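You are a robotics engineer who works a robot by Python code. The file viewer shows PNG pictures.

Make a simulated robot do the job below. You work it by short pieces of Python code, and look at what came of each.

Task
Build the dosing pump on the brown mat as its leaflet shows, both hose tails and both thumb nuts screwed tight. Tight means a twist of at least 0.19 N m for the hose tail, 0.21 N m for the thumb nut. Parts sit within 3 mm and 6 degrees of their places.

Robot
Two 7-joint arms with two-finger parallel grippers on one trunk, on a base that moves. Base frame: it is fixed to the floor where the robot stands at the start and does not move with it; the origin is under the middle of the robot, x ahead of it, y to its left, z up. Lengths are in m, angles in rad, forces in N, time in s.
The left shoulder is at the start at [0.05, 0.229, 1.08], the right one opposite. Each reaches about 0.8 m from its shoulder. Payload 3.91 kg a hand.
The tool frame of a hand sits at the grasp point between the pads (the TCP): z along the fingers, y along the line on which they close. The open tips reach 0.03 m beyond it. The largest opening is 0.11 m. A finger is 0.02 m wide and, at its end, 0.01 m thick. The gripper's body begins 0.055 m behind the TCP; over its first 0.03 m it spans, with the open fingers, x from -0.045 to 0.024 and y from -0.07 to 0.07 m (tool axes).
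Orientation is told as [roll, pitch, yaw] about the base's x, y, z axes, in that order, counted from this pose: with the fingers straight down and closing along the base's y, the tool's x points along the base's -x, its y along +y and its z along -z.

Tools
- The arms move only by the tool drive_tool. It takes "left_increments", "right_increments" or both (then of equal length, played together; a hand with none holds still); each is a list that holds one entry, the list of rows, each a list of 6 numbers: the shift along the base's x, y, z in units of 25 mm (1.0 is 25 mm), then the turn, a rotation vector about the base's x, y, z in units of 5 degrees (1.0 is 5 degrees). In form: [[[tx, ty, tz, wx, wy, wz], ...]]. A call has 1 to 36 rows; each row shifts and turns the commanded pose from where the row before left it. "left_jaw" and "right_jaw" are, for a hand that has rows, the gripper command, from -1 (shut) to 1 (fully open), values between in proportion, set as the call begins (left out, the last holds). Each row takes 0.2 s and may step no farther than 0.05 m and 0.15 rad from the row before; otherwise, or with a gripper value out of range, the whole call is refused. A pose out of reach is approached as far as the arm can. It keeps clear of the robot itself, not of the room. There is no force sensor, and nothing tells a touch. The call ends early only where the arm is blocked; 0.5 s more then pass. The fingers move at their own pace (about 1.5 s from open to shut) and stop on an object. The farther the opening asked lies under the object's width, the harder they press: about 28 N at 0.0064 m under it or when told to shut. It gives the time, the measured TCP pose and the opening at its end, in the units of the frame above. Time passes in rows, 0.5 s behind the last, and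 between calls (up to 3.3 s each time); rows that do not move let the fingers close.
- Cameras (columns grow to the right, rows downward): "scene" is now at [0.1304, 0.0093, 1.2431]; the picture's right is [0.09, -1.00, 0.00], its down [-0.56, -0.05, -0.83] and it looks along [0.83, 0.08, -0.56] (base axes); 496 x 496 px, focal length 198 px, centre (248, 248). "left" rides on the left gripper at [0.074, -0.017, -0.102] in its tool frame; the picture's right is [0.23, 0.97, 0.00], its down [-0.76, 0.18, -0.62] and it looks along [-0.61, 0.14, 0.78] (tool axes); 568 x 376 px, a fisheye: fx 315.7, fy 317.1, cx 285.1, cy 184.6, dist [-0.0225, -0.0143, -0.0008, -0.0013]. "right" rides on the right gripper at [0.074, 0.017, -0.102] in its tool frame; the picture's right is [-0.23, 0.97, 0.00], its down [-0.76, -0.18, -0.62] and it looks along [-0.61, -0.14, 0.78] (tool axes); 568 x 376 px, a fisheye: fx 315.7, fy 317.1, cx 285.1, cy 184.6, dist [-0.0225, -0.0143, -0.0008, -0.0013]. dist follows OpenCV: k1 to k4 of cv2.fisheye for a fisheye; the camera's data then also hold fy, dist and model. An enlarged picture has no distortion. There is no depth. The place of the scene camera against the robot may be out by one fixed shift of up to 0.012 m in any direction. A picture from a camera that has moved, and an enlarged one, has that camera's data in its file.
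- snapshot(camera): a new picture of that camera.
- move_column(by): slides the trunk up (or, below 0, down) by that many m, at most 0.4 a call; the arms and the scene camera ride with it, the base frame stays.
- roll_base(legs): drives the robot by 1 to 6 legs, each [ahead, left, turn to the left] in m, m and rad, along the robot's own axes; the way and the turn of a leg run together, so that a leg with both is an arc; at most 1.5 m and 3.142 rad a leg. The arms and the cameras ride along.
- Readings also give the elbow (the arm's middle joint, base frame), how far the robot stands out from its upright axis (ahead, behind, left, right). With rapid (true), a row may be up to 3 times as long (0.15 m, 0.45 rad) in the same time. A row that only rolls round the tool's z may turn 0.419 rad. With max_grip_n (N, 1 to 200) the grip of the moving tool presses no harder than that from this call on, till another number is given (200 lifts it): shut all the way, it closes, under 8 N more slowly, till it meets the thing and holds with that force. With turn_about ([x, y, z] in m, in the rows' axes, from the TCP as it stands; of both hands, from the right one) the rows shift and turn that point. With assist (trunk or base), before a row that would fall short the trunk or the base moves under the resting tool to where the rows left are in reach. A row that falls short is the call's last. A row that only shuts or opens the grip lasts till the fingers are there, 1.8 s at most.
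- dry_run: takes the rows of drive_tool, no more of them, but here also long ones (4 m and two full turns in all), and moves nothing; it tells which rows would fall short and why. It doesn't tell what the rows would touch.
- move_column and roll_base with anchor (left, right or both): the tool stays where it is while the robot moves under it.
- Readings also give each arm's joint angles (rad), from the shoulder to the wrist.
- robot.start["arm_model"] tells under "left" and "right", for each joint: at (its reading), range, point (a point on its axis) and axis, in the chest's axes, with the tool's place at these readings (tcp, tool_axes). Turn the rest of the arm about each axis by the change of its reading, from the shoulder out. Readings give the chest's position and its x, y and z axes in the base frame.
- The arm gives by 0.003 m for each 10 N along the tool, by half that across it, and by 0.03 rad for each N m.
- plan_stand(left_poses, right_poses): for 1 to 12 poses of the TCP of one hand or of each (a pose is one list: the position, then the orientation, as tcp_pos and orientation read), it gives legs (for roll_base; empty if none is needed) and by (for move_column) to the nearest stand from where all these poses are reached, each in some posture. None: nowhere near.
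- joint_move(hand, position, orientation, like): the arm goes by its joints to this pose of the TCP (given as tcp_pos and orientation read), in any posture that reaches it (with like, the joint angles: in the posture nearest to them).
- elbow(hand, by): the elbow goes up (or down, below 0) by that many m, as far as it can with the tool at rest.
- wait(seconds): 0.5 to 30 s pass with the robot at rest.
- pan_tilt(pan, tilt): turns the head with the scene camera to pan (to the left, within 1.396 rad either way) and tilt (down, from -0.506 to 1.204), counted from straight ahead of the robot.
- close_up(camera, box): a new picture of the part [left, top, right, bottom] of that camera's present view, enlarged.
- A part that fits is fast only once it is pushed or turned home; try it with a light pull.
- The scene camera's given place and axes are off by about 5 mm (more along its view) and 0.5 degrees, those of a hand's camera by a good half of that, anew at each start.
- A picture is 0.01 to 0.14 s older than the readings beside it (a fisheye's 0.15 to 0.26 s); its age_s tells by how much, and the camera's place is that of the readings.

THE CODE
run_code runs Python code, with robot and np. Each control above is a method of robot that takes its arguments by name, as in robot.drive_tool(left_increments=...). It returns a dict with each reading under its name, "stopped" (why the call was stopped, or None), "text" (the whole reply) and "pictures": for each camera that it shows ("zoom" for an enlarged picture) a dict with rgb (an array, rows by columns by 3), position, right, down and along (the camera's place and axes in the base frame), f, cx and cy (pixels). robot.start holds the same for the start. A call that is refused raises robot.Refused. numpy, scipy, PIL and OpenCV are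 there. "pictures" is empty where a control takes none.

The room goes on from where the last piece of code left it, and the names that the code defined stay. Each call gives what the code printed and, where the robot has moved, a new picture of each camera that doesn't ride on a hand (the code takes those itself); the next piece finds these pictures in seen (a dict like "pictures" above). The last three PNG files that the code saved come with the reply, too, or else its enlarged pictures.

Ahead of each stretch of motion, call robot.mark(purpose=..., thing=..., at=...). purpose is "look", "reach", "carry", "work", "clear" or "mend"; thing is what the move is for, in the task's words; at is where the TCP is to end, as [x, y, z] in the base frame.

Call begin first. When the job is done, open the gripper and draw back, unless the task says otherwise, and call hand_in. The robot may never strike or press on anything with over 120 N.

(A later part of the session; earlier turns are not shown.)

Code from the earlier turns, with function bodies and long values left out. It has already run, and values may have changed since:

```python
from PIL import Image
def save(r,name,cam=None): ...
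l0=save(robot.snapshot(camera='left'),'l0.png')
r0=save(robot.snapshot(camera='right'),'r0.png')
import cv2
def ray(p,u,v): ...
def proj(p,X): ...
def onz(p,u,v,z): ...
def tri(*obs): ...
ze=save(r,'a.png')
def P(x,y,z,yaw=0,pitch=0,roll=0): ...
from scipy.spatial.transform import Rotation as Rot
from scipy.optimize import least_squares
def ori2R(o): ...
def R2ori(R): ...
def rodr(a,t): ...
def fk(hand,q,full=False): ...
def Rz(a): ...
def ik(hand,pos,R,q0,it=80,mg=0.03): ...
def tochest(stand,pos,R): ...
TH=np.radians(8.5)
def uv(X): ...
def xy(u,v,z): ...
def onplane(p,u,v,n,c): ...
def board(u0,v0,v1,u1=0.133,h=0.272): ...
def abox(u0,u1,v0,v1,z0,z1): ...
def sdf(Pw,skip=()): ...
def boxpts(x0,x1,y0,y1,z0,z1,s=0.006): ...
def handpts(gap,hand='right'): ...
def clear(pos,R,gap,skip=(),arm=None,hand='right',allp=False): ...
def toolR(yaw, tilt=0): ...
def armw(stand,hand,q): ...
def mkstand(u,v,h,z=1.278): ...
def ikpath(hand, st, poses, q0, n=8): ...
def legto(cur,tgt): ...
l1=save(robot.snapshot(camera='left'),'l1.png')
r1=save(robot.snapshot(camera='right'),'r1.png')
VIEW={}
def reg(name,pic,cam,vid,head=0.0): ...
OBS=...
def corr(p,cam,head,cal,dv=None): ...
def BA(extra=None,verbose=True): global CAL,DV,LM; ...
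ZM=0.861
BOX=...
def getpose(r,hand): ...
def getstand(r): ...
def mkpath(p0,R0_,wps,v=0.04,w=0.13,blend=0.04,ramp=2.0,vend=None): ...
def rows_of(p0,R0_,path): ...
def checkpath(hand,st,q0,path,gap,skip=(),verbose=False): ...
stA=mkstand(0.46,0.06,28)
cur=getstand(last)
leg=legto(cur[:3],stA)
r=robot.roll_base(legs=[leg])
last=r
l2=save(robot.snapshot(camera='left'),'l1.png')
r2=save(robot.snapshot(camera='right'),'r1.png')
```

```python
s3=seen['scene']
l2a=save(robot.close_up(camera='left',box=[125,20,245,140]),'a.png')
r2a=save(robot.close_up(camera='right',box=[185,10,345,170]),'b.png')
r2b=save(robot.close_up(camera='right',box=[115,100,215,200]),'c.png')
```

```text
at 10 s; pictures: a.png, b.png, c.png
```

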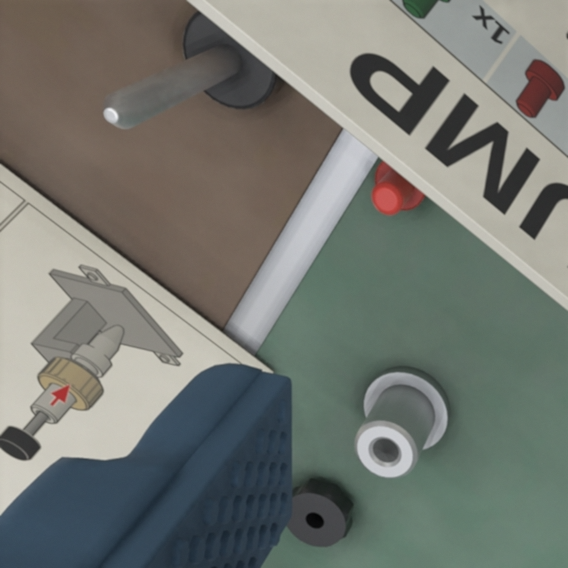

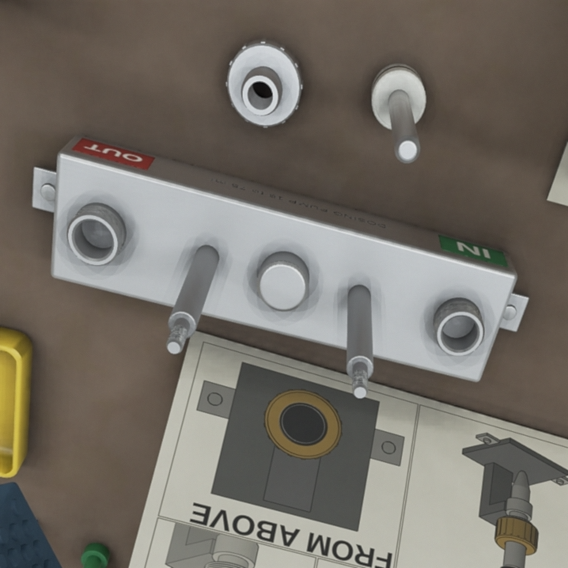

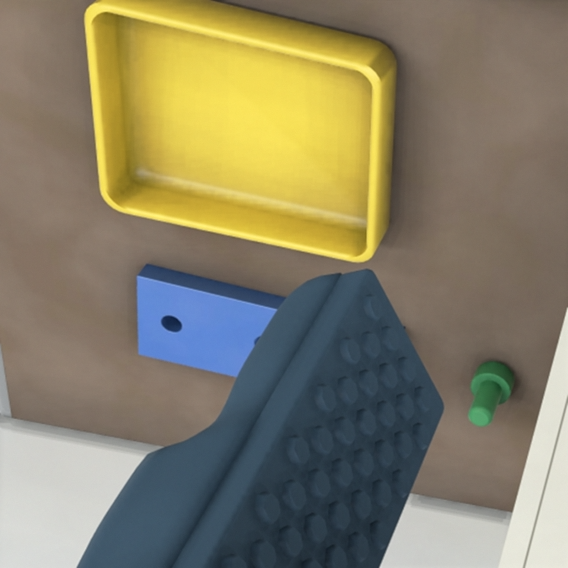

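```python
r2c=save(robot.close_up(camera='right',box=[385,65,480,160]),'a.png')
s3a=save(robot.close_up(camera='scene',box=[235,255,355,375]),'b.png')
s3b=save(robot.close_up(camera='scene',box=[115,255,198,338]),'c.png')
```

```text
at 10 s; pictures: a.png, b.png, c.png
```

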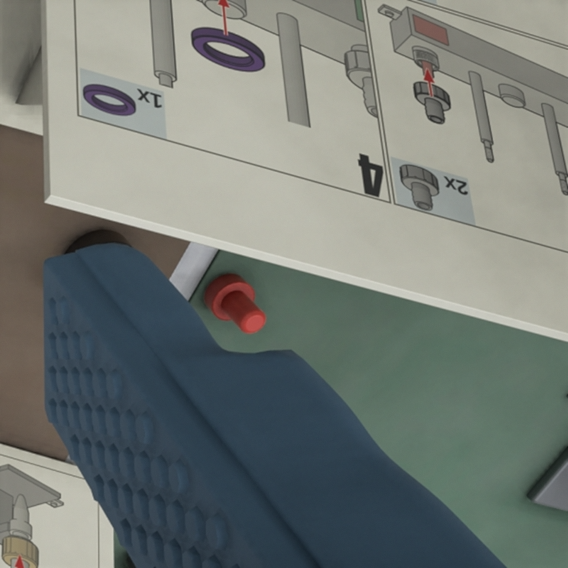

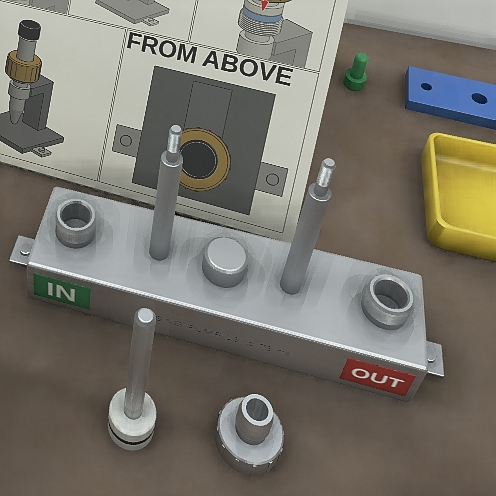

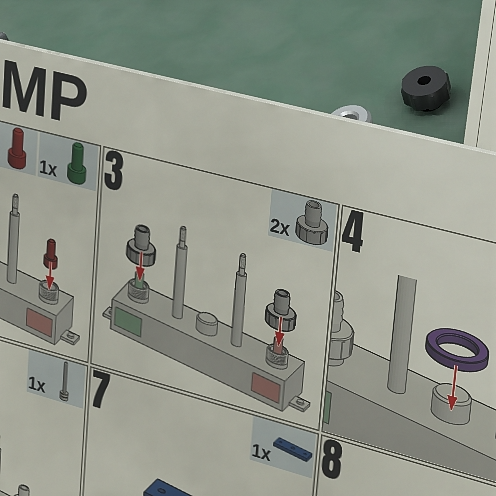

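```python
for n,c,v_,h in [('l2a','left','l2',0),('r2a','right','r2',0),('r2b','right','r2',0),('r2c','right','r2',0),('s3a','scene','s3',.637),('s3b','scene','s3',.637)]: reg(n,globals()[n],c,v_,h)
def add(n,*o): OBS.setdefault(n,[]).extend(o)
add('red',('l2a',387,199),('r2c',254,321));add('nut2',('l2a',314,520),('zl3',331,503),('s3b',424,80))
add('flange',('l2a',384,449));add('needle',('l2a',111,115))
add('OUT',('r2a',94,240),('s3a',391,292));add('IN',('r2a',459,333),('s3a',74,214));add('spig',('r2a',283,288),('s3a',226,253))
add('piston',('r2a',407,151),('s3a',146,315));add('tailL',('r2a',262,95),('s3a',257,410));add('rodL',('r2a',361,392),('s3a',176,128));add('rodR',('r2a',174,347),('s3a',329,162))
add('green',('r2b',479,416),('s3a',361,56));add('plR',('r2b',171,324));add('plL',('s3a',426,87));add('plM',('s3a',479,98))
add('leafTR',('r2c',46,202),('zl4',370,433))
BA()
def C(name):
    p,c,v,h=VIEW[name];return corr(p,c,h,CAL,DV.get(v))
def dist(name,a,b,z): return np.linalg.norm(onz(C(name),*a,z)-onz(C(name),*b,z))
print('port OD',dist('r2a',(69,240),(119,240),.927),'ID',dist('r2a',(74,240),(114,240),.927))
print('valve stem',dist('l2a',(372,199),(403,199),.899),'head',dist('r2c',(213,283),(241,319),.872),dist('r2b',(472,385),(512,389),.872))
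print('tail nut',dist('r2a',(228,86),(300,86),.88),'barb',dist('r2a',(242,95),(282,95),.905))
print('spig',dist('r2a',(260,288),(306,288),.922),'rod',dist('r2a',(347,368),(373,368),1.008))
print('ring',dist('zr4',(343,89),(446,89),.87),dist('zr4',(361,89),(428,89),.87),'cyl',dist('zr4',(348,422),(436,422),.956),dist('zr4',(357,422),(427,422),.956))
print('piston',dist('r2a',(372,98),(426,98),.885),dist('r2a',(396,151),(418,151),.997))
```

```text
rms 0.47892421856284223
scene [-0.0015  0.0039  0.0016 -0.0044  0.0005 -0.0039  0.0017 -0.0006 -0.0086] +- [0.0026 0.0028 0.0029 0.002  0.0024 0.0022 0.0027 0.003  0.0037]
left [ 0.001   0.0012  0.0022 -0.0012 -0.0008 -0.0009] +- [0.0015 0.0016 0.0024 0.0023 0.0025 0.0023]
right [-0.0009 -0.001  -0.0041 -0.0003  0.0017  0.0021] +- [0.0017 0.0016 0.0024 0.0022 0.0024 0.0022]
nut1 [ 0.6914 -0.2201  0.8815] +- [0.0024 0.0025 0.0028]
ring [ 0.6919 -0.1005  0.8701] +- [0.0023 0.0022 0.0028]
tailR [ 0.8673 -0.1847  0.9049] +- [0.0026 0.0024 0.0028]
cyl [ 0.8159 -0.1001  0.956 ] +- [0.0024 0.0022 0.0027]
green [ 1.1928 -0.014   0.8986] +- [0.0036 0.0024 0.0032]
plL [ 1.1983 -0.0768  0.8729] +- [0.0039 0.0025 0.0033]
plM [ 1.1963 -0.1226  0.8732] +- [0.0037 0.0026 0.0032]
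plR [ 1.1946 -0.1685  0.8727] +- [0.0037 0.0027 0.0032]
OUT [ 0.9305 -0.0257  0.9272] +- [0.0025 0.0021 0.0028]
IN [0.9303 0.1894 0.9263] +- [0.0024 0.0019 0.0029]
spig [0.9322 0.082  0.9214] +- [0.0025 0.002  0.0028]
piston [0.8284 0.1228 0.9962] +- [0.0021 0.0018 0.0027]
tailL [0.8406 0.0495 0.9045] +- [0.0023 0.002  0.0028]
rodL [0.9321 0.1279 1.0355] +- [0.0023 0.0019 0.0027]
rodR [0.932  0.0357 1.0361] +- [0.0024 0.002  0.0026]
flange [0.9882 0.5052 0.911 ] +- [0.0029 0.0023 0.0042]
needle [0.9079 0.3826 0.9856] +- [0.0023 0.0017 0.0033]
red [0.9046 0.4529 0.8975] +- [0.0024 0.002  0.0042]
nut2 [1.0592 0.5007 0.8801] +- [0.0037 0.0026 0.0048]
leafTR [0.8207 0.2271 1.1234] +- [0.0019 0.0017 0.0026]
port OD 0.027828933794081037 ID 0.022263146898993752
valve stem 0.011944452836565905 head 0.02727621070157188 0.02003204214108463
tail nut 0.03970597436937574 barb 0.021231086417502022
spig 0.026715320349060528 rod 0.013442847601009406
ring 0.04750586198322619 0.03090187038898232 cyl 0.041378814998608994 0.03291496577489657
piston 0.029773101492708464 0.010113268329791345
at 10 s; pictures: none, as the robot has not moved
```

```python
def jaw(g): return float(np.clip(g/0.055-1,-1,1))
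def plan(hand,wps,gap=0.04,skip=('table',),start=None,**kw):
    p0,Rr=start if start is not None else getpose(last,hand)
    path=mkpath(p0,Rr,wps,**kw);checkpath(hand,getstand(last),last[hand+'_joint angles'],path,gap,skip)
    rows=rows_of(p0,Rr,path)
    if len(rows)<=36: print('dry:',robot.dry_run(**{hand+'_increments':[rows]})['text'][:400])
    return rows
def run(hand,rows,gap=None,**kw):
    global last
    a={hand+'_increments':[rows]};a.update(kw)
    if gap is not None:a[hand+'_jaw']=jaw(gap)
    r=robot.drive_tool(**a);last=r;show(hand);return r
def show(hand):
    r=last;p,R=getpose(r,hand);o=R2ori(Rz(TH).T@R)
    print('t',r['t'],'stopped',r['stopped'],'uvz',uv(p),'rpy(table)',np.degrees(o).round(1),'gap',r[hand+'_finger_gap'],'q',r[hand+'_joint angles'],'elbow',uv(np.array(r[hand+'_elbow'])),'chestz',r['chest position'][2])
Rg=toolR(-105,-15);pg=LM['green']+[0,0,-0.012]-Rg[:,2]*0.03
# centre the pad's working part (8 mm above the tip) on the stem
pg=LM['green']+[0,0,-0.005]-Rg[:,2]*0.022
print(pg,uv(pg))
rows=plan('right',[(pg+xy(-0.04,-0.05,0.20),Rg),(pg+xy(0,-0.012,0.06),Rg,0.03)])
```

```text
[1.1811 0.1568 0.9148] [ 1.1913 -0.0195  0.9148]
rows 25 ik err 0.0000 q [ 1.38  0.78 -1.68  0.75 -1.27  1.15 -0.92] [(0.0236, 24, ('body2', 'nozleaf')), (0.0323, 23, ('body', 'nozleaf')), (0.0358, 24, ('body2', 'wall')), (0.036, 22, ('cam', 'nozleaf')), (0.0388, 24, ('body', 'wall'))]
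dry: every row is in reach
at 10 s; pictures: scene
```

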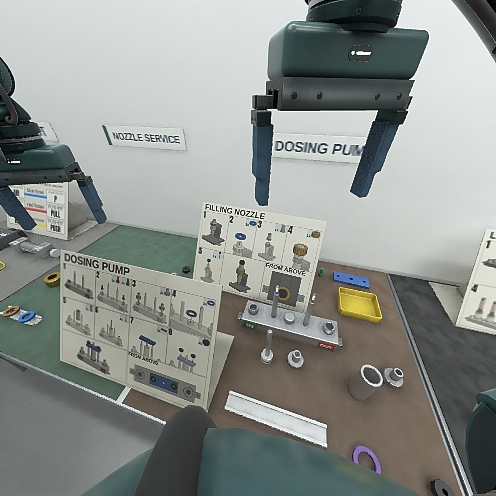

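```python
reg('ze',ze,'scene','s1',0);reg('s3',s3,'scene','s3',.637)
X,e=tri((C('ze'),464,106),(C('s3'),326.5,221));print(uv(X),e)
X,e=tri((C('ze'),245,97),(C('s3'),202,202));print(uv(X),e)
BOX['pumpleaf']=board(0.673,0.224,0.658,0.148,0.263);BOX['nozleaf']=board(1.014,0.024,0.458,0.148,0.263)
rows=plan('right',[(pg+xy(-0.04,-0.06,0.26),Rg),(pg+xy(-0.01,-0.03,0.16),Rg,0.035)])
run('right',rows,gap=0.04)
r3=save(robot.snapshot(camera='right'),'r1.png')
```

```text
[1.148  0.0255 1.1252] [0.0001, 0.0001]
[1.1411 0.4319 1.1339] [0.002, 0.002]
rows 23 ik err 0.0002 q [ 1.58  0.92 -1.68  0.97 -1.32  1.31 -0.81] [(0.0458, 22, ('body2', 'wall')), (0.0488, 22, ('body', 'wall')), (0.0539, 22, ('fing', 'nozleaf')), (0.0576, 22, ('body', 'nozleaf')), (0.0593, 22, ('cam', 'wall'))]
dry: every row is in reach
t 14.7 stopped None uvz [ 1.1801 -0.0513  1.0724] rpy(table) [  -0.1   15.  -104.7] gap 0.0406 q [1.642, 0.918, -1.798, 0.963, -1.243, 1.276, -0.833] elbow [ 0.8997 -0.232   1.2886] chestz 1.2769
at 15 s; pictures: scene, r1.png
```

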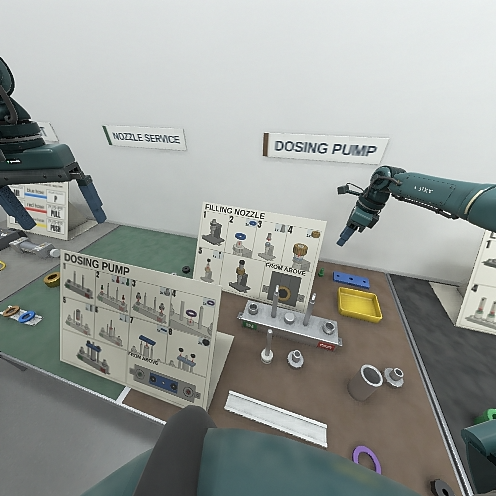

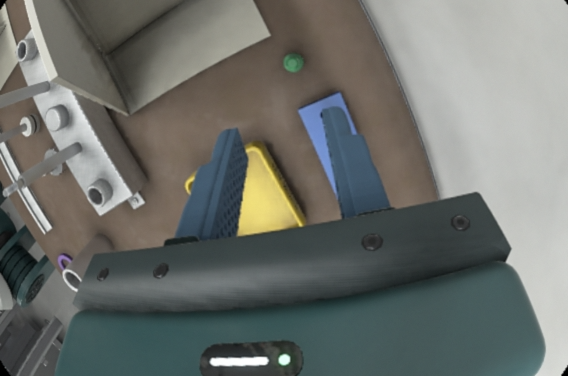

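```python
s4=seen['scene']
s4a=save(robot.close_up(camera='scene',box=[325,160,415,250]),'a.png')
r3a=save(robot.close_up(camera='right',box=[255,35,355,135]),'b.png')
r3b=save(robot.close_up(camera='right',box=[0,25,190,215]),'c.png')
p,R=getpose(last,'right');pc=corr(s4a,'scene',.637,CAL)
im=s4a['rgb'].copy()
for X in [(0,0,0),(0,0,.03),(0.024,0,-.055),(-0.045,0,-.055),(0.024,0,-.085),(-0.045,0,-.085),(0.074,0.017,-.102),(0,0,-.19),(0.024,-.07,-.055),(-0.045,-.07,-.055),(0.024,.07,-.055),(-0.045,.07,-.055)]:
    u_=proj(pc,p+R@X);print(X,u_);cv2.circle(im,tuple(int(round(a)) for a in u_),2,(255,0,0),-1)
Image.fromarray(im).resize((992,992),Image.LANCZOS).save('a.png')
```

```text
(0, 0, 0) [122.9989 408.9138]
(0, 0, 0.03) [ 94.3946 445.4998]
(0.024, 0, -0.055) [139.0316 314.3201]
(-0.045, 0, -0.055) [260.7948 375.4967]
(0.024, 0, -0.085) [171.8481 269.6972]
(-0.045, 0, -0.085) [299.0517 331.8216]
(0.074, 0.017, -0.102) [107.5874 189.1598]
(0, 0, -0.19) [359.0862 106.9497]
(0.024, -0.07, -0.055) [115.7503 370.9368]
(-0.045, -0.07, -0.055) [247.5557 439.2541]
(0.024, 0.07, -0.055) [158.9061 265.9882]
(-0.045, 0.07, -0.055) [272.0461 321.3123]
at 15 s; pictures: b.png, c.png, a.png
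```

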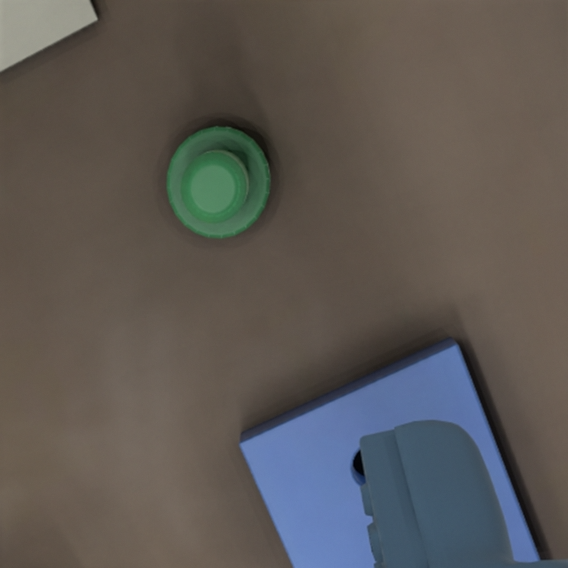

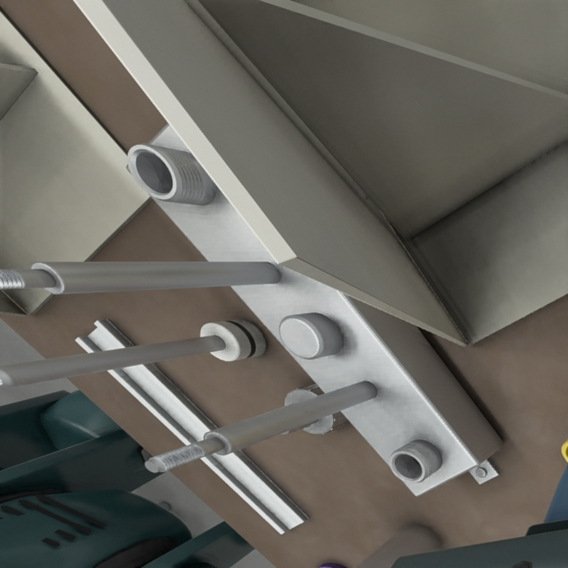

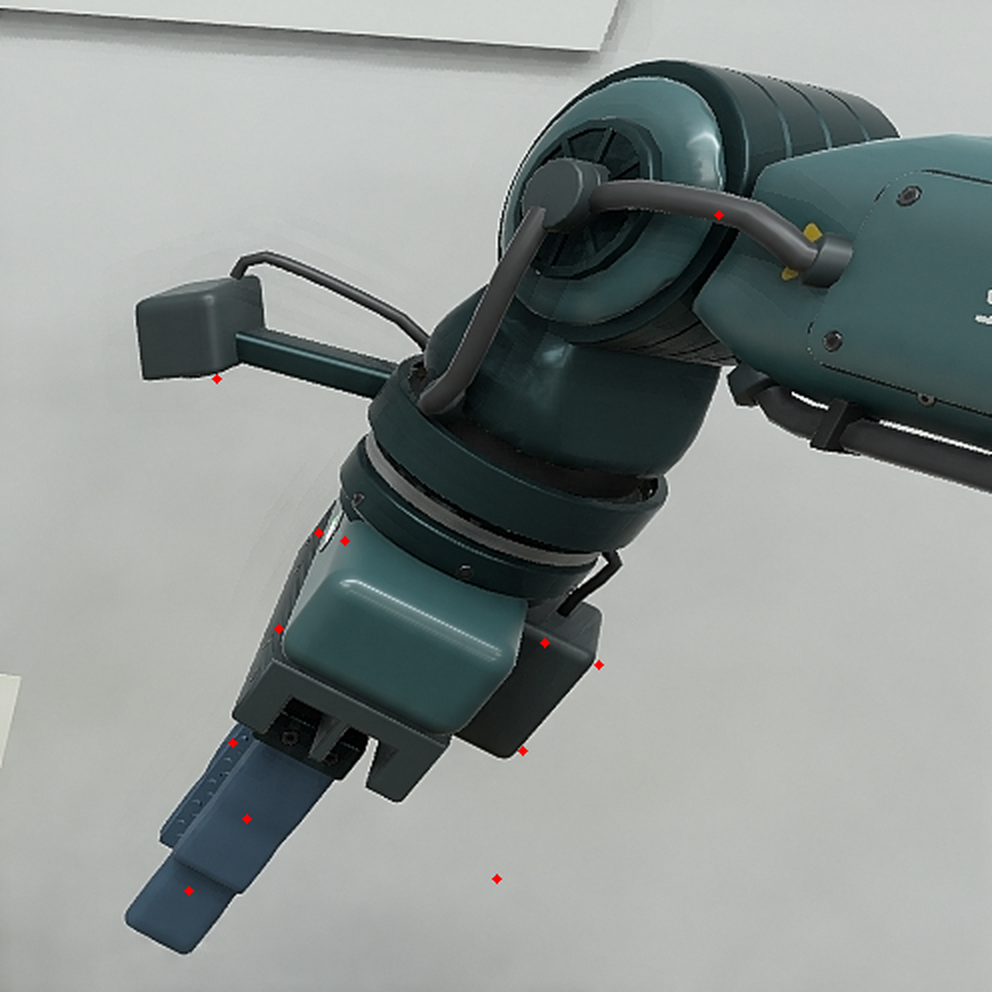

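```python
for n,c,v_,h in [('r3a','right','r3',0),('r3b','right','r3',0)]: reg(n,globals()[n],c,v_,h)
add('green',('r3a',212,188));add('OUT',('r3b',407,464));add('IN',('r3b',153,173));add('spig',('r3b',299,337));add('rodR',('r3b',153,465))
BA()
BOX['nozleaf']=board(1.014,0.024,0.456,0.135,0.265)
# gripper outline from s2d (tool pose at that time)
pt,Rt=np.array([0.7015,0.0971,1.3616]),ori2R([0.001,0,0.409]);pc=C('s2d')
for n,u_,v_ in [('rail L bot',101,260),('rail R bot',399,259),('rail L top',114,183),('rail R top',426,190),('s1',140,225),('s2',200,226),('s3',336,227),('s4',389,228),('housing R top',459,72)]:
    X=onplane(pc,u_,v_,Rt[:,0],pt@Rt[:,0]+0.024);print(n,Rt.T@(X-pt))
for n,u_,v_ in [('carriage L',42,226),('carr L2',40,262),('tipL out',48,478),('tipL in',78,485),('tipR in',297,467),('tipR out',313,462),('stepL',41,408)]:
    X=onplane(pc,u_,v_,Rt[:,0],pt@Rt[:,0]+0.01);print(n,Rt.T@(X-pt))
```

```text
big OUT ('r3b', 407, 464) [-0.8013  3.4031]
rms 0.5484404667469015
scene [-0.0023  0.0045  0.0013 -0.0047  0.0011 -0.0045  0.002  -0.0015 -0.0084] +- [0.0027 0.0029 0.0029 0.0019 0.0019 0.0018 0.0025 0.0028 0.0037]
left [ 0.0008  0.0009  0.0026 -0.0012 -0.0007 -0.0013] +- [0.0012 0.0014 0.0021 0.0022 0.0023 0.002 ]
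right [-0.0007 -0.0005 -0.0044 -0.0003  0.0004  0.0011] +- [0.001  0.0013 0.0021 0.002  0.0019 0.0017]
nut1 [ 0.6917 -0.2213  0.8806] +- [0.0011 0.001  0.0024]
ring [ 0.6921 -0.1015  0.8691] +- [0.0011 0.0009 0.0024]
tailR [ 0.8681 -0.1859  0.9037] +- [0.001  0.0009 0.0024]
cyl [ 0.8165 -0.101   0.9551] +- [0.001  0.0008 0.0024]
green [ 1.1946 -0.0148  0.8971] +- [0.001  0.0009 0.0026]
plL [ 1.2001 -0.0778  0.8714] +- [0.0021 0.001  0.0028]
plM [ 1.1981 -0.1237  0.8717] +- [0.0018 0.001  0.0027]
plR [ 1.1965 -0.1699  0.8713] +- [0.0016 0.001  0.0028]
OUT [ 0.9319 -0.0266  0.9255] +- [0.0009 0.0008 0.0023]
IN [0.9312 0.189  0.9247] +- [0.0009 0.0009 0.0023]
spig [0.9321 0.0815 0.9213] +- [0.0009 0.0008 0.0024]
piston [0.8289 0.1225 0.9953] +- [0.0009 0.0008 0.0023]
tailL [0.8412 0.0489 0.9034] +- [0.0009 0.0008 0.0023]
rodL [0.9328 0.1275 1.0347] +- [0.001  0.0008 0.0024]
rodR [0.9326 0.0352 1.0353] +- [0.0009 0.0007 0.0023]
flange [0.989  0.5053 0.9095] +- [0.0017 0.0019 0.0034]
needle [0.9084 0.3825 0.9846] +- [0.0012 0.0011 0.0027]
red [0.905  0.4529 0.8964] +- [0.0014 0.0015 0.0035]
nut2 [1.0599 0.5008 0.8789] +- [0.0026 0.0021 0.0041]
leafTR [0.821  0.227  1.1229] +- [0.001  0.0009 0.0023]
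rail L bot [ 0.024   0.0603 -0.0529]
rail R bot [ 0.024  -0.0509 -0.0528]
rail L top [ 0.024   0.0582 -0.0716]
rail R top [ 0.024  -0.0507 -0.0716]
s1 [ 0.024   0.0485 -0.0618]
s2 [ 0.024   0.0282 -0.0617]
s3 [ 0.024  -0.0212 -0.0617]
s4 [ 0.024  -0.042  -0.0616]
housing R top [ 0.024  -0.0459 -0.0983]
carriage L [ 0.01    0.0767 -0.0614]
carr L2 [ 0.01    0.0772 -0.0518]
tipL out [0.01   0.0721 0.027 ]
tipL in [0.01   0.058  0.0315]
tipR in [ 0.01   -0.0535  0.0317]
tipR out [ 0.01   -0.0616  0.0297]
stepL [ 0.01    0.0759 -0.0035]
at 15 s; pictures: none, as the robot has not moved
```

```python
BODY=boxpts(-0.024,0.024,-0.056,0.056,-0.11,-0.054);BODY2=boxpts(-0.045,-0.024,-0.022,0.022,-0.095,-0.057,0.006)
def handpts(gap,hand='right'):
    f=boxpts(-0.01,0.01,gap/2,gap/2+0.0105,0.0,0.031,0.005);f2=boxpts(-0.011,0.011,gap/2,gap/2+0.018,-0.06,0.0,0.006)
    F=np.r_[f,f2];F=np.r_[F,F*[1,-1,1]]
    s=1 if hand=='right' else -1
    return {'fing':(F,0),'body':(BODY,0),'body2':(BODY2,0),'cam':(np.array([[0.084,0.019*s,-0.115]]),0.021),'bracket':(np.array([[x,0.017*s*x/0.074,-0.125] for x in (0.045,0.055,0.065)]),0.008),
            'collar':(np.array([[0.04*np.cos(a),0.04*np.sin(a),z] for a in np.arange(0,6.28,0.3) for z in(-0.11,-0.13)]),0.003),'wrist':(np.array([[0,0,-0.19]]),0.065)}
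pg=LM['green']+[0,0,-0.005]-Rg[:,2]*0.022
rows=plan('right',[(pg+xy(0,-0.004,0.024),Rg,0.03)])
run('right',rows)
r4=save(robot.snapshot(camera='right'),'r1.png')
r4a=save(robot.close_up(camera='right',box=[215,60,365,210]),'a.png')
s5a=save(robot.close_up(camera='scene',box=[285,215,368,298]),'b.png')
```

```text
rows 7 ik err 0.0001 q [ 1.35  0.69 -1.77  0.63 -1.16  1.08 -0.99] [(0.0346, 6, ('wrist', 'nozleaf')), (0.0402, 3, ('body', 'nozleaf')), (0.0466, 3, ('cam', 'nozleaf')), (0.0475, 6, ('fore', 'nozleaf')), (0.0498, 6, ('fing', 'nozleafbase'))]
dry: every row is in reach
t 16.6 stopped None uvz [ 1.193  -0.0244  0.9378] rpy(table) [  -0.1   14.9 -105.1] gap 0.0406 q [1.337, 0.682, -1.744, 0.604, -1.175, 1.091, -1.0] elbow [ 0.9101 -0.1654  1.2145] chestz 1.2769
at 17 s; pictures: scene, r1.png, a.png, b.png
```

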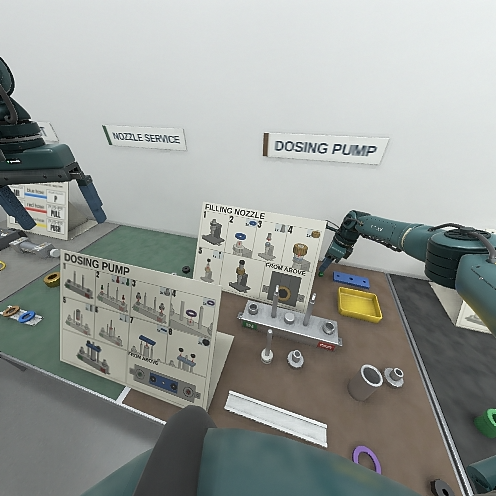

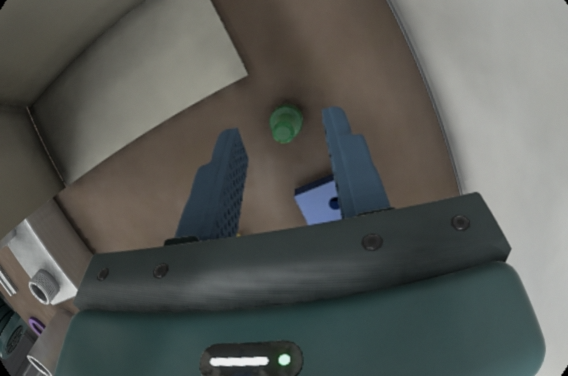

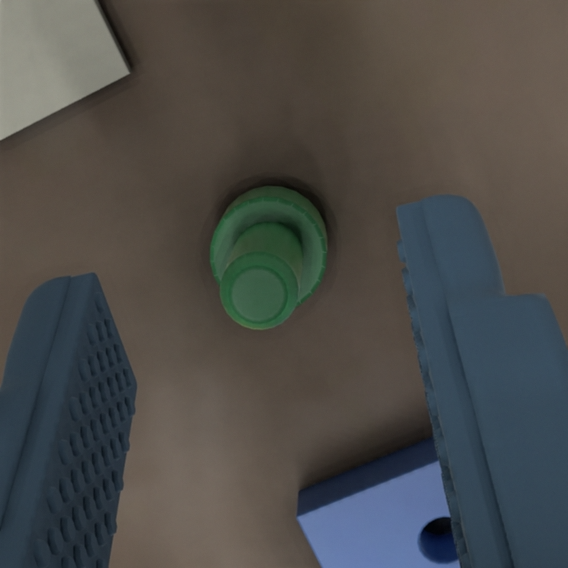

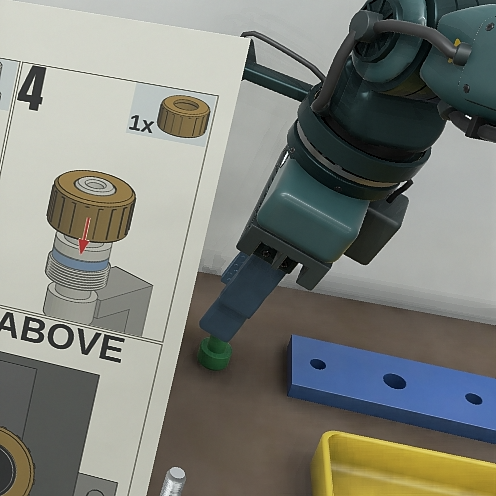

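```python
reg('r4a',r4a,'right','r4',0);reg('s5a',s5a,'scene','s5',.637)
add('green',('r4a',258,294));add('plL',('r4a',440,541,2),('s5a',318,364));add('plM',('s5a',394,381));add('plR',('s5a',474,399))
p4,R4=getpose(last,'right')
def toolcam(pic,hand,p,R):
    q=corr(pic,hand,0,CAL);q=dict(q);q['position']=R.T@(q['position']-p)
    for k in('right','down','along'):q[k]=R.T@q[k]
    return q
tc=toolcam(r4a,'right',p4,R4);print(tc['position'],R4.T@(r4a['position']-p4),R4.T@r4a['along'],R4.T@r4a['right'])
for X in [(0.01,-0.0203,0.03),(-0.01,-0.0203,0.03),(0.01,0.0203,0.03),(-0.01,0.0203,0.03)]: print(X,proj(tc,X))
for u_,v_ in[(95,273),(137,385),(397,208)]: print(onz(tc,u_,v_,0.03))
BA()
print('green in tool',R4.T@(LM['green']-p4),DV['r4'])
print('stem dia',dist('r4a',(219,292),(298,290),.8955),'head',dist('r4a',(210,250),(328,250),.871))
```

```text
[ 0.0788  0.0179 -0.1059] [ 0.0755  0.0179 -0.1028] [-0.6063 -0.1433  0.7822] [-0.2294  0.9734  0.0005]
(0.01, -0.0203, 0.03) [110.4802 291.0955]
(-0.01, -0.0203, 0.03) [152.3802 405.8235]
(0.01, 0.0203, 0.03) [399.4532 229.2687]
(-0.01, 0.0203, 0.03) [420.9336 352.8567]
[ 0.0132 -0.0215  0.03  ]
[-0.0059 -0.0214  0.03  ]
[0.0131 0.0205 0.03  ]
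  big OUT ('r3b', 407, 464) [-0.9084  3.3772]
rms 0.5362231281885866
scene [-0.0022  0.0045  0.0013 -0.0043  0.0013 -0.0045  0.0019 -0.0012 -0.0085] +- [0.0027 0.0029 0.0029 0.0018 0.0018 0.0017 0.0025 0.0027 0.0037]
left [ 0.0009  0.0009  0.0025 -0.0012 -0.0011 -0.0012] +- [0.0012 0.0014 0.0021 0.0022 0.0023 0.002 ]
right [-0.0005 -0.0007 -0.0046 -0.0005  0.0001  0.0011] +- [0.001  0.0013 0.0021 0.0019 0.0018 0.0017]
nut1 [ 0.6915 -0.221   0.8811] +- [0.001  0.001  0.0023]
ring [ 0.692  -0.1013  0.8696] +- [0.001  0.0008 0.0023]
tailR [ 0.8678 -0.1856  0.9043] +- [0.001  0.0008 0.0023]
cyl [ 0.8162 -0.1008  0.9556] +- [0.001  0.0008 0.0023]
green [ 1.1942 -0.0148  0.8976] +- [0.0009 0.0008 0.0024]
plL [ 1.1981 -0.0775  0.8731] +- [0.001  0.0008 0.0024]
plM [ 1.1973 -0.1235  0.8724] +- [0.0016 0.0009 0.0026]
plR [ 1.1957 -0.1697  0.8721] +- [0.0015 0.0009 0.0026]
OUT [ 0.9316 -0.0265  0.926 ] +- [0.0008 0.0007 0.0023]
IN [0.9309 0.1889 0.9252] +- [0.0009 0.0008 0.0023]
spig [0.9318 0.0816 0.9218] +- [0.0008 0.0007 0.0023]
piston [0.8286 0.1225 0.9957] +- [0.0008 0.0007 0.0023]
tailL [0.8409 0.049  0.9039] +- [0.0008 0.0007 0.0023]
rodL [0.9324 0.1275 1.0351] +- [0.0009 0.0007 0.0023]
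rodR [0.9323 0.0353 1.0357] +- [0.0008 0.0007 0.0022]
flange [0.9888 0.505  0.9098] +- [0.0017 0.0019 0.0034]
needle [0.9082 0.3823 0.9849] +- [0.0012 0.0011 0.0027]
red [0.9049 0.4527 0.8967] +- [0.0013 0.0015 0.0034]
nut2 [1.0597 0.5005 0.8791] +- [0.0025 0.0021 0.0041]
leafTR [0.8207 0.227  1.1232] +- [0.0009 0.0008 0.0023]
green in tool [-0.0011 -0.0012  0.0414] [ 0.0004  0.0001 -0.0001  0.0001 -0.0003  0.0001]
stem dia 0.012104614793279829 head 0.020410879469276177
at 17 s; pictures: none, as the robot has not moved
```

```python
LOG={'right':[(r0,[0.3262,-0.1365,1.1624],[0.003,-0.001,0.001]),(r1,[0.7015,0.0971,1.3616],[0.001,0,0.409]),(r2,[0.7868,0.211,1.3621],[0.002,0,0.635]),(r3,p,R2ori(R)),(r4,p4,R2ori(R4))],
     'left':[(l0,[0.5128,0.2498,1.0584],[-0.001,0,-0.002]),(l1,[0.7203,0.5255,1.2599],[0.001,0,0.41]),(l2,[0.7089,0.6332,1.2608],[0,0,0.637])]}
for h in LOG:
  for pic,p_,o_ in LOG[h]:
    R_=ori2R(o_);print(h,R_.T@(pic['position']-p_),R_.T@pic['right'],R_.T@pic['down'],R_.T@pic['along'])
c=last['chest position'];A=np.array(last['chest axes']).T
pf,Rf=fk('right',last['right_joint angles']);print(c+A@pf,p4,R2ori(A@Rf),R2ori(R4))
```

```text
right [ 0.0754  0.0169 -0.1024] [-0.2276  0.9738  0.0008] [-0.7618 -0.1774 -0.623 ] [-0.6065 -0.1424  0.7823]
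right [ 0.0736  0.0175 -0.1031] [-0.2266  0.974  -0.0009] [-0.7611 -0.1777 -0.6239] [-0.6079 -0.1405  0.7816]
right [ 0.0721  0.0175 -0.1019] [-0.2236  0.9746 -0.0012] [-0.7625 -0.1757 -0.6227] [-0.6071 -0.1383  0.7824]
right [ 0.0737  0.018  -0.1035] [-0.2284  0.9736  0.0009] [-0.7617 -0.1782 -0.6229] [-0.6062 -0.143   0.7823]
right [ 0.0755  0.0179 -0.1028] [-0.2294  0.9734  0.0005] [-0.7614 -0.1792 -0.623 ] [-0.6063 -0.1433  0.7822]
left [ 0.0722 -0.0165 -0.1045] [ 0.2296  0.9732 -0.0005] [-0.7616  0.1795 -0.6227] [-0.6059  0.1434  0.7825]
left [ 0.0724 -0.0147 -0.103 ] [0.2283 0.9736 0.0006] [-0.7617  0.179  -0.6227] [-0.6065  0.1417  0.7824]
left [ 0.0724 -0.0163 -0.1022] [0.229  0.9734 0.0013] [-0.7615  0.1801 -0.6226] [-0.6064  0.1416  0.7825]
[1.1849 0.1531 0.9369] [1.1835 0.1522 0.9378] [-0.0026  0.2597 -1.6856] [-0.002  0.26  -1.686]
at 17 s; pictures: none, as the robot has not moved
```

```python
def mosaic(cam,centers,half=24,name='a.png'):
    pics=[];ims=[]
    for (u_,v_) in centers:
        pz=robot.close_up(camera=cam,box=[u_-half,v_-half,u_+half,v_+half])['pictures']['zoom'];pics.append(pz)
        ims.append(cv2.resize(pz['rgb'],(284,284),interpolation=cv2.INTER_AREA))
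    im=np.concatenate(ims,1);im=(255*(im/255.)**0.55).astype(np.uint8);Image.fromarray(im).save(name);return pics
scR=mosaic('right',[(103,273),(161,270),(372,241),(460,223)],name='a.png')
scL=mosaic('left',[(97,222),(190,242),(417,273),(477,276)],name='b.png')
tl1=robot.close_up(camera='left',box=[125,75,205,155])['pictures']['zoom'];tl2=robot.close_up(camera='left',box=[365,120,445,200])['pictures']['zoom']
Image.fromarray(np.concatenate([tl1['rgb'],tl2['rgb']],1)).save('c.png')
print(scR[0]['rgb'].shape,scR[0]['f'])
```

```text
(568, 568, 3) 2118.9
at 17 s; pictures: a.png, b.png, c.png
```

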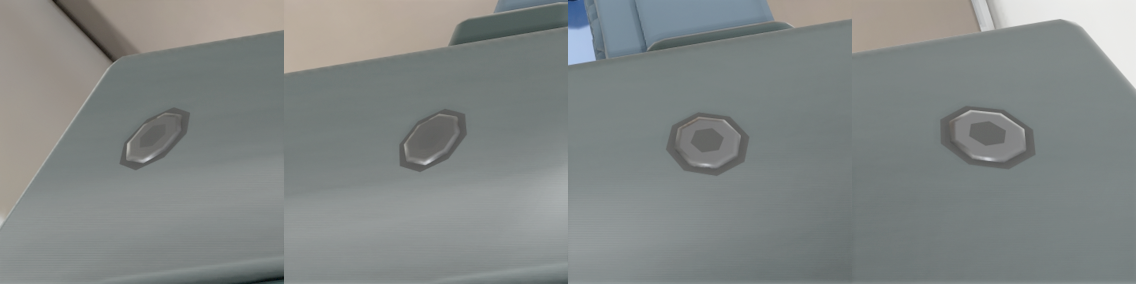

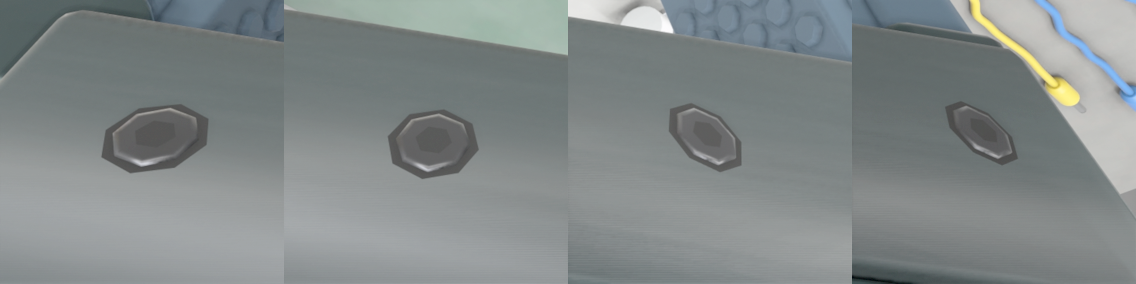

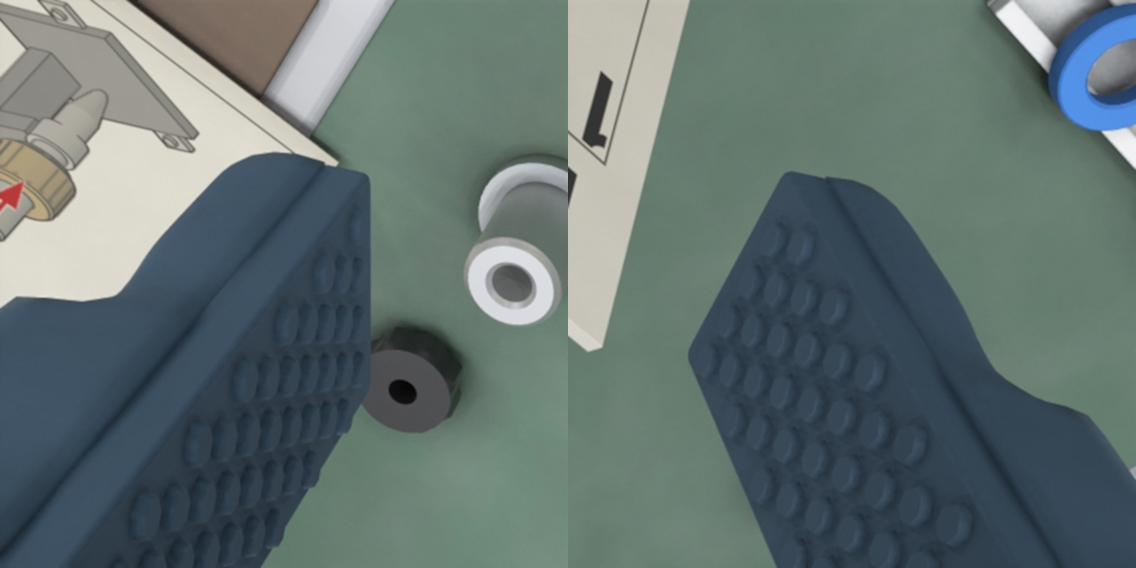

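```python
def nominal(hand):
    s=1 if hand=='right' else -1
    A=np.array([[-0.2275*s,0.9738,0],[-0.7617,-0.178*s,-0.623],[-0.6066,-0.1417*s,0.7823]]).T
    u_,_,vt=np.linalg.svd(A);return np.array([0.0737,0.0171*s,-0.1026]),u_@vt
def toolfrom(pic,hand):
    t,A=nominal(hand);B=np.array([pic['right'],pic['down'],pic['along']]).T;u_,_,vt=np.linalg.svd(B);B=u_@vt
    R=B@A.T;return pic['position']-R@t,R
def toolcam(pic,hand,cal=None):
    t,A=nominal(hand);q=dict(pic);q.update(position=t,right=A[:,0],down=A[:,1],along=A[:,2]);return corr(q,hand,0,cal or CAL)
TOBS=[]
for pz,(u_,v_),k in zip(scR,[(155,138.5),(149,140),(140,144),(136,138)],range(4)): TOBS.append((pz,'right',('s',k),2*u_+.5,2*v_+.5,4))
for pz,(u_,v_),k in zip(scL,[(155,138),(149.5,144),(137.5,137),(130,133)],range(4)): TOBS.append((pz,'left',('s',k),2*u_+.5,2*v_+.5,4))
TOBS+=[(tl1,'left',('t',1,-1,.1102),369,173,3),(tl1,'left',('t',-1,-1,.1102),370,392,3),(tl2,'left',('t',1,1,.1102),220,170,3),(tl2,'left',('t',-1,1,.1102),119,355,3),
 (r4a,'right',('t',1,-1,.0406),96,272,2),(r4a,'right',('t',-1,-1,.0406),137,385,2),(r4a,'right',('t',1,1,.0406),396,207,2),
 (r2b,'right',('t',1,-1,.1099),372,268,3),(r2b,'right',('t',-1,-1,.1099),445,405,3),(r2c,'right',('t',1,1,.1099),43,258,3),(r2c,'right',('t',-1,1,.1099),44,418,3)]
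SOBS=[('s2d',r1,'right',('s',k),u_,v_) for k,(u_,v_) in zip((3,2,1,0),[(140,225),(200,226),(336,227),(389,228)])]
E0=np.array([0.024,0.045,0.025,-0.064,0.01,0.0005,0.03]);ES=np.array([0.001,0.003,0.003,0.003,0.0005,0.001,0.0005])
def tpt(k,e):
    if k[0]=='s': return np.array([e[0],[-e[1],-e[2],e[2],e[1]][k[1]],e[3]])
    return np.array([k[1]*e[4],k[2]*(k[3]/2+e[5]),e[6]])
def BA(verbose=True,only=None):
    global CAL,LM,DV,EX
    names=list(OBS);vids=sorted({VIEW[o[0]][2] for n in names for o in OBS[n]})
    X0=[LM[n] if n in LM else tri(*[(VIEW[o[0]][0],o[1],o[2]) for o in OBS[n]])[0] for n in names]
    def unpack(x):
        cal={'scene':x[:9],'left':x[9:15],'right':x[15:21]};dv={v:x[28+6*i:34+6*i] for i,v in enumerate(vids)}
        k=28+6*len(vids);return cal,dv,{n:x[k+3*i:k+3*i+3] for i,n in enumerate(names)},x[21:28]
    def res(x,rep=False):
        cal,dv,lm,ex=unpack(x);r=[cal['scene']/np.array([.003,.003,.005,.006,.006,.006,.007,.007,.007]),(ex-E0)/ES]
        for h in('left','right'): r.append(cal[h]/np.array([.002,.002,.003,.0035,.0035,.0035]))
        for v in vids: r.append(dv[v]/np.array([.0006]*3+[.0012]*3))
        pc={n:corr(p,c,h,cal,dv[v]) for n,(p,c,v,h) in VIEW.items() if v in dv}
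        for n in names:
            for o in OBS[n]:
                e=(proj(pc[o[0]],lm[n])-o[1:3])/(o[3] if len(o)>3 else 1.0);r.append(e)
                if rep and np.abs(e).max()>2.2: print('  big',n,o,e)
        for pz,h,k,u_,v_,sg in TOBS:
            e=(proj(toolcam(pz,h,cal),tpt(k,ex))-(u_,v_))/sg;r.append(e)
            if rep and np.abs(e).max()>2: print('  tool',h,k,e)
        for vn,hp,h,k,u_,v_ in SOBS:
            pt,Rt=toolfrom(hp,h);e=(proj(pc[vn],pt+Rt@tpt(k,ex))-(u_,v_))/1.5;r.append(e)
            if rep and np.abs(e).max()>2: print('  scene-tool',h,k,e)
        return np.concatenate(r)
    x0=np.r_[CAL['scene'],CAL['left'],CAL['right'],globals().get('EX',E0),np.concatenate([DV.get(v,np.zeros(6)) for v in vids]),np.concatenate(X0)]
    s=least_squares(res,x0,loss='soft_l1',f_scale=2,x_scale=0.001,max_nfev=12)
    CAL,DV,LM,EX=unpack(s.x);res(s.x,True)
    Cv=np.linalg.inv(s.jac.T@s.jac);sd=unpack(np.sqrt(np.diag(Cv)))
    if verbose:
        print('rms',np.sqrt(np.mean(s.fun**2)),'ex',EX)
        for k in CAL: print(k,CAL[k],'+-',sd[0][k])
        for n in (only or names): print(n,uv(LM[n]),'+-',sd[2][n])
import time;t0=time.time();BA();print(time.time()-t0)
pt,Rt=toolfrom(r4a,'right');print('tool',uv(pt),'green in tool',Rt.T@(LM['green']-pt-DV['r4'][:3]),{k:v[:3] for k,v in DV.items()})
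```

```text
big ring ('s2c', 149, 383) [-0.8558 -2.3206]
  big OUT ('r3b', 407, 464) [-1.4672  3.3083]
  big IN ('s3a', 74, 214) [2.2583 0.0662]
  big piston ('zl4', 337, 367) [ 2.2723 -1.0279]
  scene-tool right ('s', 3) [ 2.7739 -0.1203]
  scene-tool right ('s', 2) [ 2.8908 -0.4841]
  scene-tool right ('s', 1) [ 2.6468 -0.4682]
  scene-tool right ('s', 0) [ 2.0116 -0.8729]
rms 0.71550331909508 ex [ 0.0235  0.0456  0.025  -0.0631  0.0098  0.0007  0.0312]
scene [-0.002   0.0043  0.0008 -0.0045  0.0007 -0.004   0.0015 -0.0014 -0.008 ] +- [0.0024 0.0027 0.0026 0.0014 0.0012 0.0013 0.0021 0.0025 0.0031]
left [-0.0008  0.0008  0.0019 -0.0014 -0.0005 -0.0009] +- [0.0002 0.0006 0.0009 0.0016 0.0012 0.001 ]
right [ 0.0008  0.     -0.0036 -0.0001 -0.0007  0.001 ] +- [0.0002 0.0006 0.0009 0.0014 0.0011 0.001 ]
nut1 [ 0.6913 -0.2213  0.8813] +- [0.0008 0.0007 0.0013]
ring [ 0.6919 -0.1014  0.8696] +- [0.0008 0.0006 0.0014]
tailR [ 0.8678 -0.1858  0.9043] +- [0.0008 0.0006 0.0013]
cyl [ 0.8162 -0.101   0.9557] +- [0.0008 0.0005 0.0013]
green [ 1.1945 -0.0152  0.8976] +- [0.0005 0.0005 0.0014]
plL [ 1.1982 -0.0777  0.8732] +- [0.0006 0.0006 0.0014]
plM [ 1.1974 -0.1236  0.8725] +- [0.0014 0.0007 0.0016]
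plR [ 1.1958 -0.1698  0.8721] +- [0.0013 0.0007 0.0016]
OUT [ 0.9317 -0.0266  0.9261] +- [0.0007 0.0005 0.0012]
IN [0.931  0.1889 0.9252] +- [0.0007 0.0005 0.0012]
spig [0.9318 0.0815 0.9219] +- [0.0006 0.0005 0.0012]
piston [0.8288 0.1225 0.9958] +- [0.0006 0.0005 0.0012]
tailL [0.841  0.0489 0.904 ] +- [0.0007 0.0005 0.0012]
rodL [0.9325 0.1275 1.0352] +- [0.0007 0.0005 0.0013]
rodR [0.9325 0.0351 1.0357] +- [0.0006 0.0004 0.0011]
flange [0.989  0.5047 0.9098] +- [0.0011 0.001  0.002 ]
needle [0.9084 0.3818 0.985 ] +- [0.0008 0.0005 0.0015]
red [0.905  0.4524 0.8967] +- [0.0009 0.0008 0.0019]
nut2 [1.0598 0.5003 0.8793] +- [0.0018 0.0011 0.0026]
leafTR [0.8209 0.2269 1.1234] +- [0.0006 0.0005 0.0013]
15.428341150283813
tool [ 1.194  -0.0228  0.9384] green in tool [-0.0039 -0.0013  0.0411] {'l0': array([ 0.0003,  0.0003, -0.0001]), 'l1': array([-0.    ,  0.0009, -0.0005]), 'l2': array([-0.0007,  0.0006, -0.0001]), 'r1': array([-0.0002, -0.0002, -0.0006]), 'r2': array([-0.0004, -0.0014,  0.0003]), 'r3': array([-0.0007,  0.0005,  0.0012]), 'r4': array([-0.    ,  0.0007, -0.0002]), 's0': array([-0.0001, -0.0001, -0.0002]), 's1': array([-0.0004, -0.0002,  0.0002]), 's2': array([-0.0003, -0.0003,  0.0008]), 's3': array([ 0.0003,  0.0003, -0.0003]), 's5': array([ 0.    ,  0.0002, -0.0001])}
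at 17 s; pictures: none, as the robot has not moved
```

```python
def rel(hand,d,rv=(0,0,0),n=3,hold=0):
    f=np.diff((1-np.cos(np.linspace(0,np.pi,n+1)))/2) if n>2 else np.ones(n)/n
    rows=[[*(np.array(d)*k/0.025),*(np.array(rv)*k/np.radians(5))] for k in f]+[[0]*6]*hold
    return [[float(x) for x in r] for r in rows]
def camnow(pic,hand): return corr(pic,hand,0,CAL)
X=onz(camnow(r4a,'right'),258,294,0.8976);gt=Rt.T@(X-pt);print(gt)
d=Rt@(gt-np.array([0.0013,0,0.0172]));print(uv(d))
run('right',rel('right',d,n=3))
r5a=save(robot.close_up(camera='right',box=[215,80,365,230]),'a.png')
run('right',[[0]*6],gap=0)
r6a=save(robot.close_up(camera='right',box=[215,80,365,230]),'b.png')
s6a=save(robot.close_up(camera='scene',box=[285,225,368,308]),'c.png')
```

```text
[-0.0041 -0.0013  0.0412]
[-0.0011  0.0013 -0.0246]
t 17.6 stopped None uvz [ 1.1946 -0.0238  0.9138] rpy(table) [  -0.1   14.9 -105.1] gap 0.0406 q [1.281, 0.634, -1.724, 0.513, -1.155, 1.07, -1.054] elbow [ 0.9102 -0.1522  1.2012] chestz 1.2769
t 18.6 stopped None uvz [ 1.193  -0.0234  0.9135] rpy(table) [  -0.1   14.9 -105.1] gap 0.0105 q [1.281, 0.634, -1.726, 0.517, -1.155, 1.068, -1.051] elbow [ 0.9102 -0.1522  1.2012] chestz 1.2769
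at 19 s; pictures: scene, a.png, b.png, c.png
```

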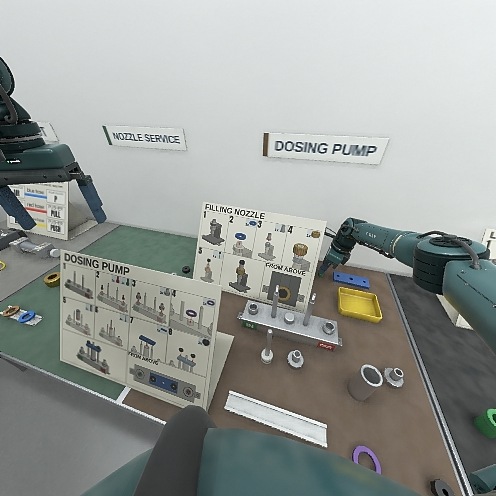

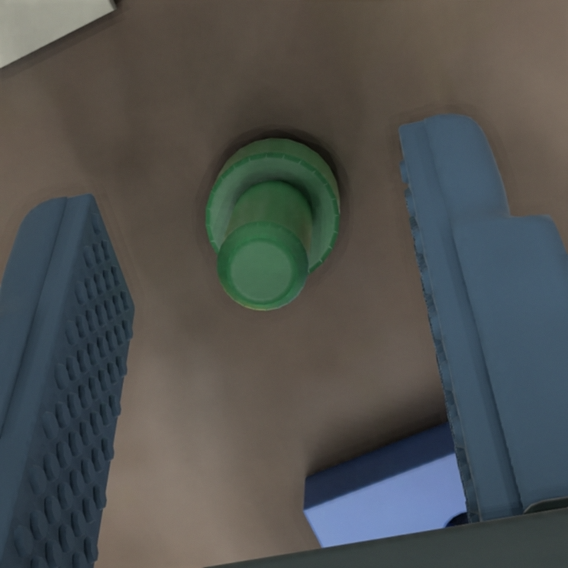

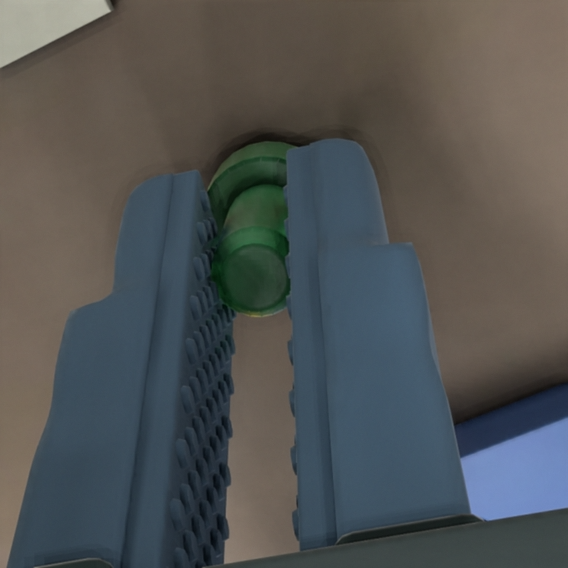

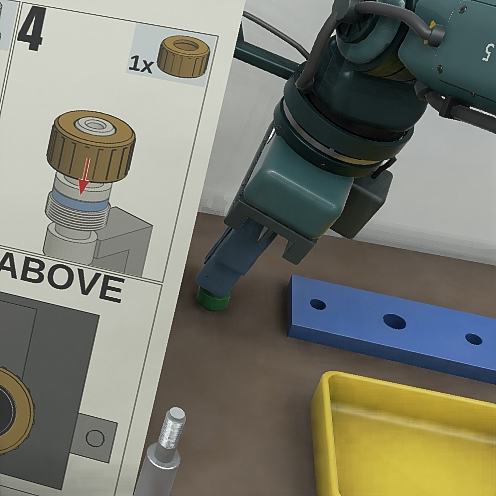

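```python
pt,Rt=toolfrom(r6a,'right')
X=onz(camnow(r6a,'right'),254,277,0.8976);gtop=Rt.T@(X-pt);gup=Rt.T@np.array([0,0,1.]);gbot=gtop-gup*0.0366
print(gtop,gup,gbot)
Ri=toolR(50,-15);pin=LM['IN']-Ri@gbot  # valve bottom level with the port's rim
print(uv(pin))
p0,_=getpose(last,'right')
wps=[(p0+xy(0,-0.015,0.07),Rg,0.03),(p0+xy(-0.06,-0.07,0.17),toolR(-90,-15)),(xy(0.97,0.0,1.135),toolR(-20,-15)),(pin+[0,0,0.135],Ri),(pin+[0,0,0.025],Ri,0.03)]
rows=plan('right',wps,gap=0.012,skip=('table',))
path=mkpath(*getpose(last,'right'),wps)
print('valve clearance',min((min(d[0] for k,d in sdf(np.array([p+R@gbot]),('table',)).items())-0.011,i) for i,(p,R) in enumerate(path[2:])))
```

```text
[ 0.001  -0.0006  0.0163] [ 0.2568 -0.0032 -0.9665] [-0.0084 -0.0004  0.0516]
[0.934  0.1932 0.9773]
rows 31 ik err 0.0001 q [ 1.5   0.35 -1.76  1.32 -1.43  1.56 -2.57] [(0.0353, 28, ('fing', 'rodL')), (0.0368, 0, ('wrist', 'nozleaf')), (0.0378, 27, ('fing', 'rodLt')), (0.0387, 0, ('fing', 'nozleafbase')), (0.0432, 3, ('cam', 'nozleaf'))]
dry: every row is in reach
valve clearance (np.float64(0.01911865429586224), 20)
at 19 s; pictures: scene
```

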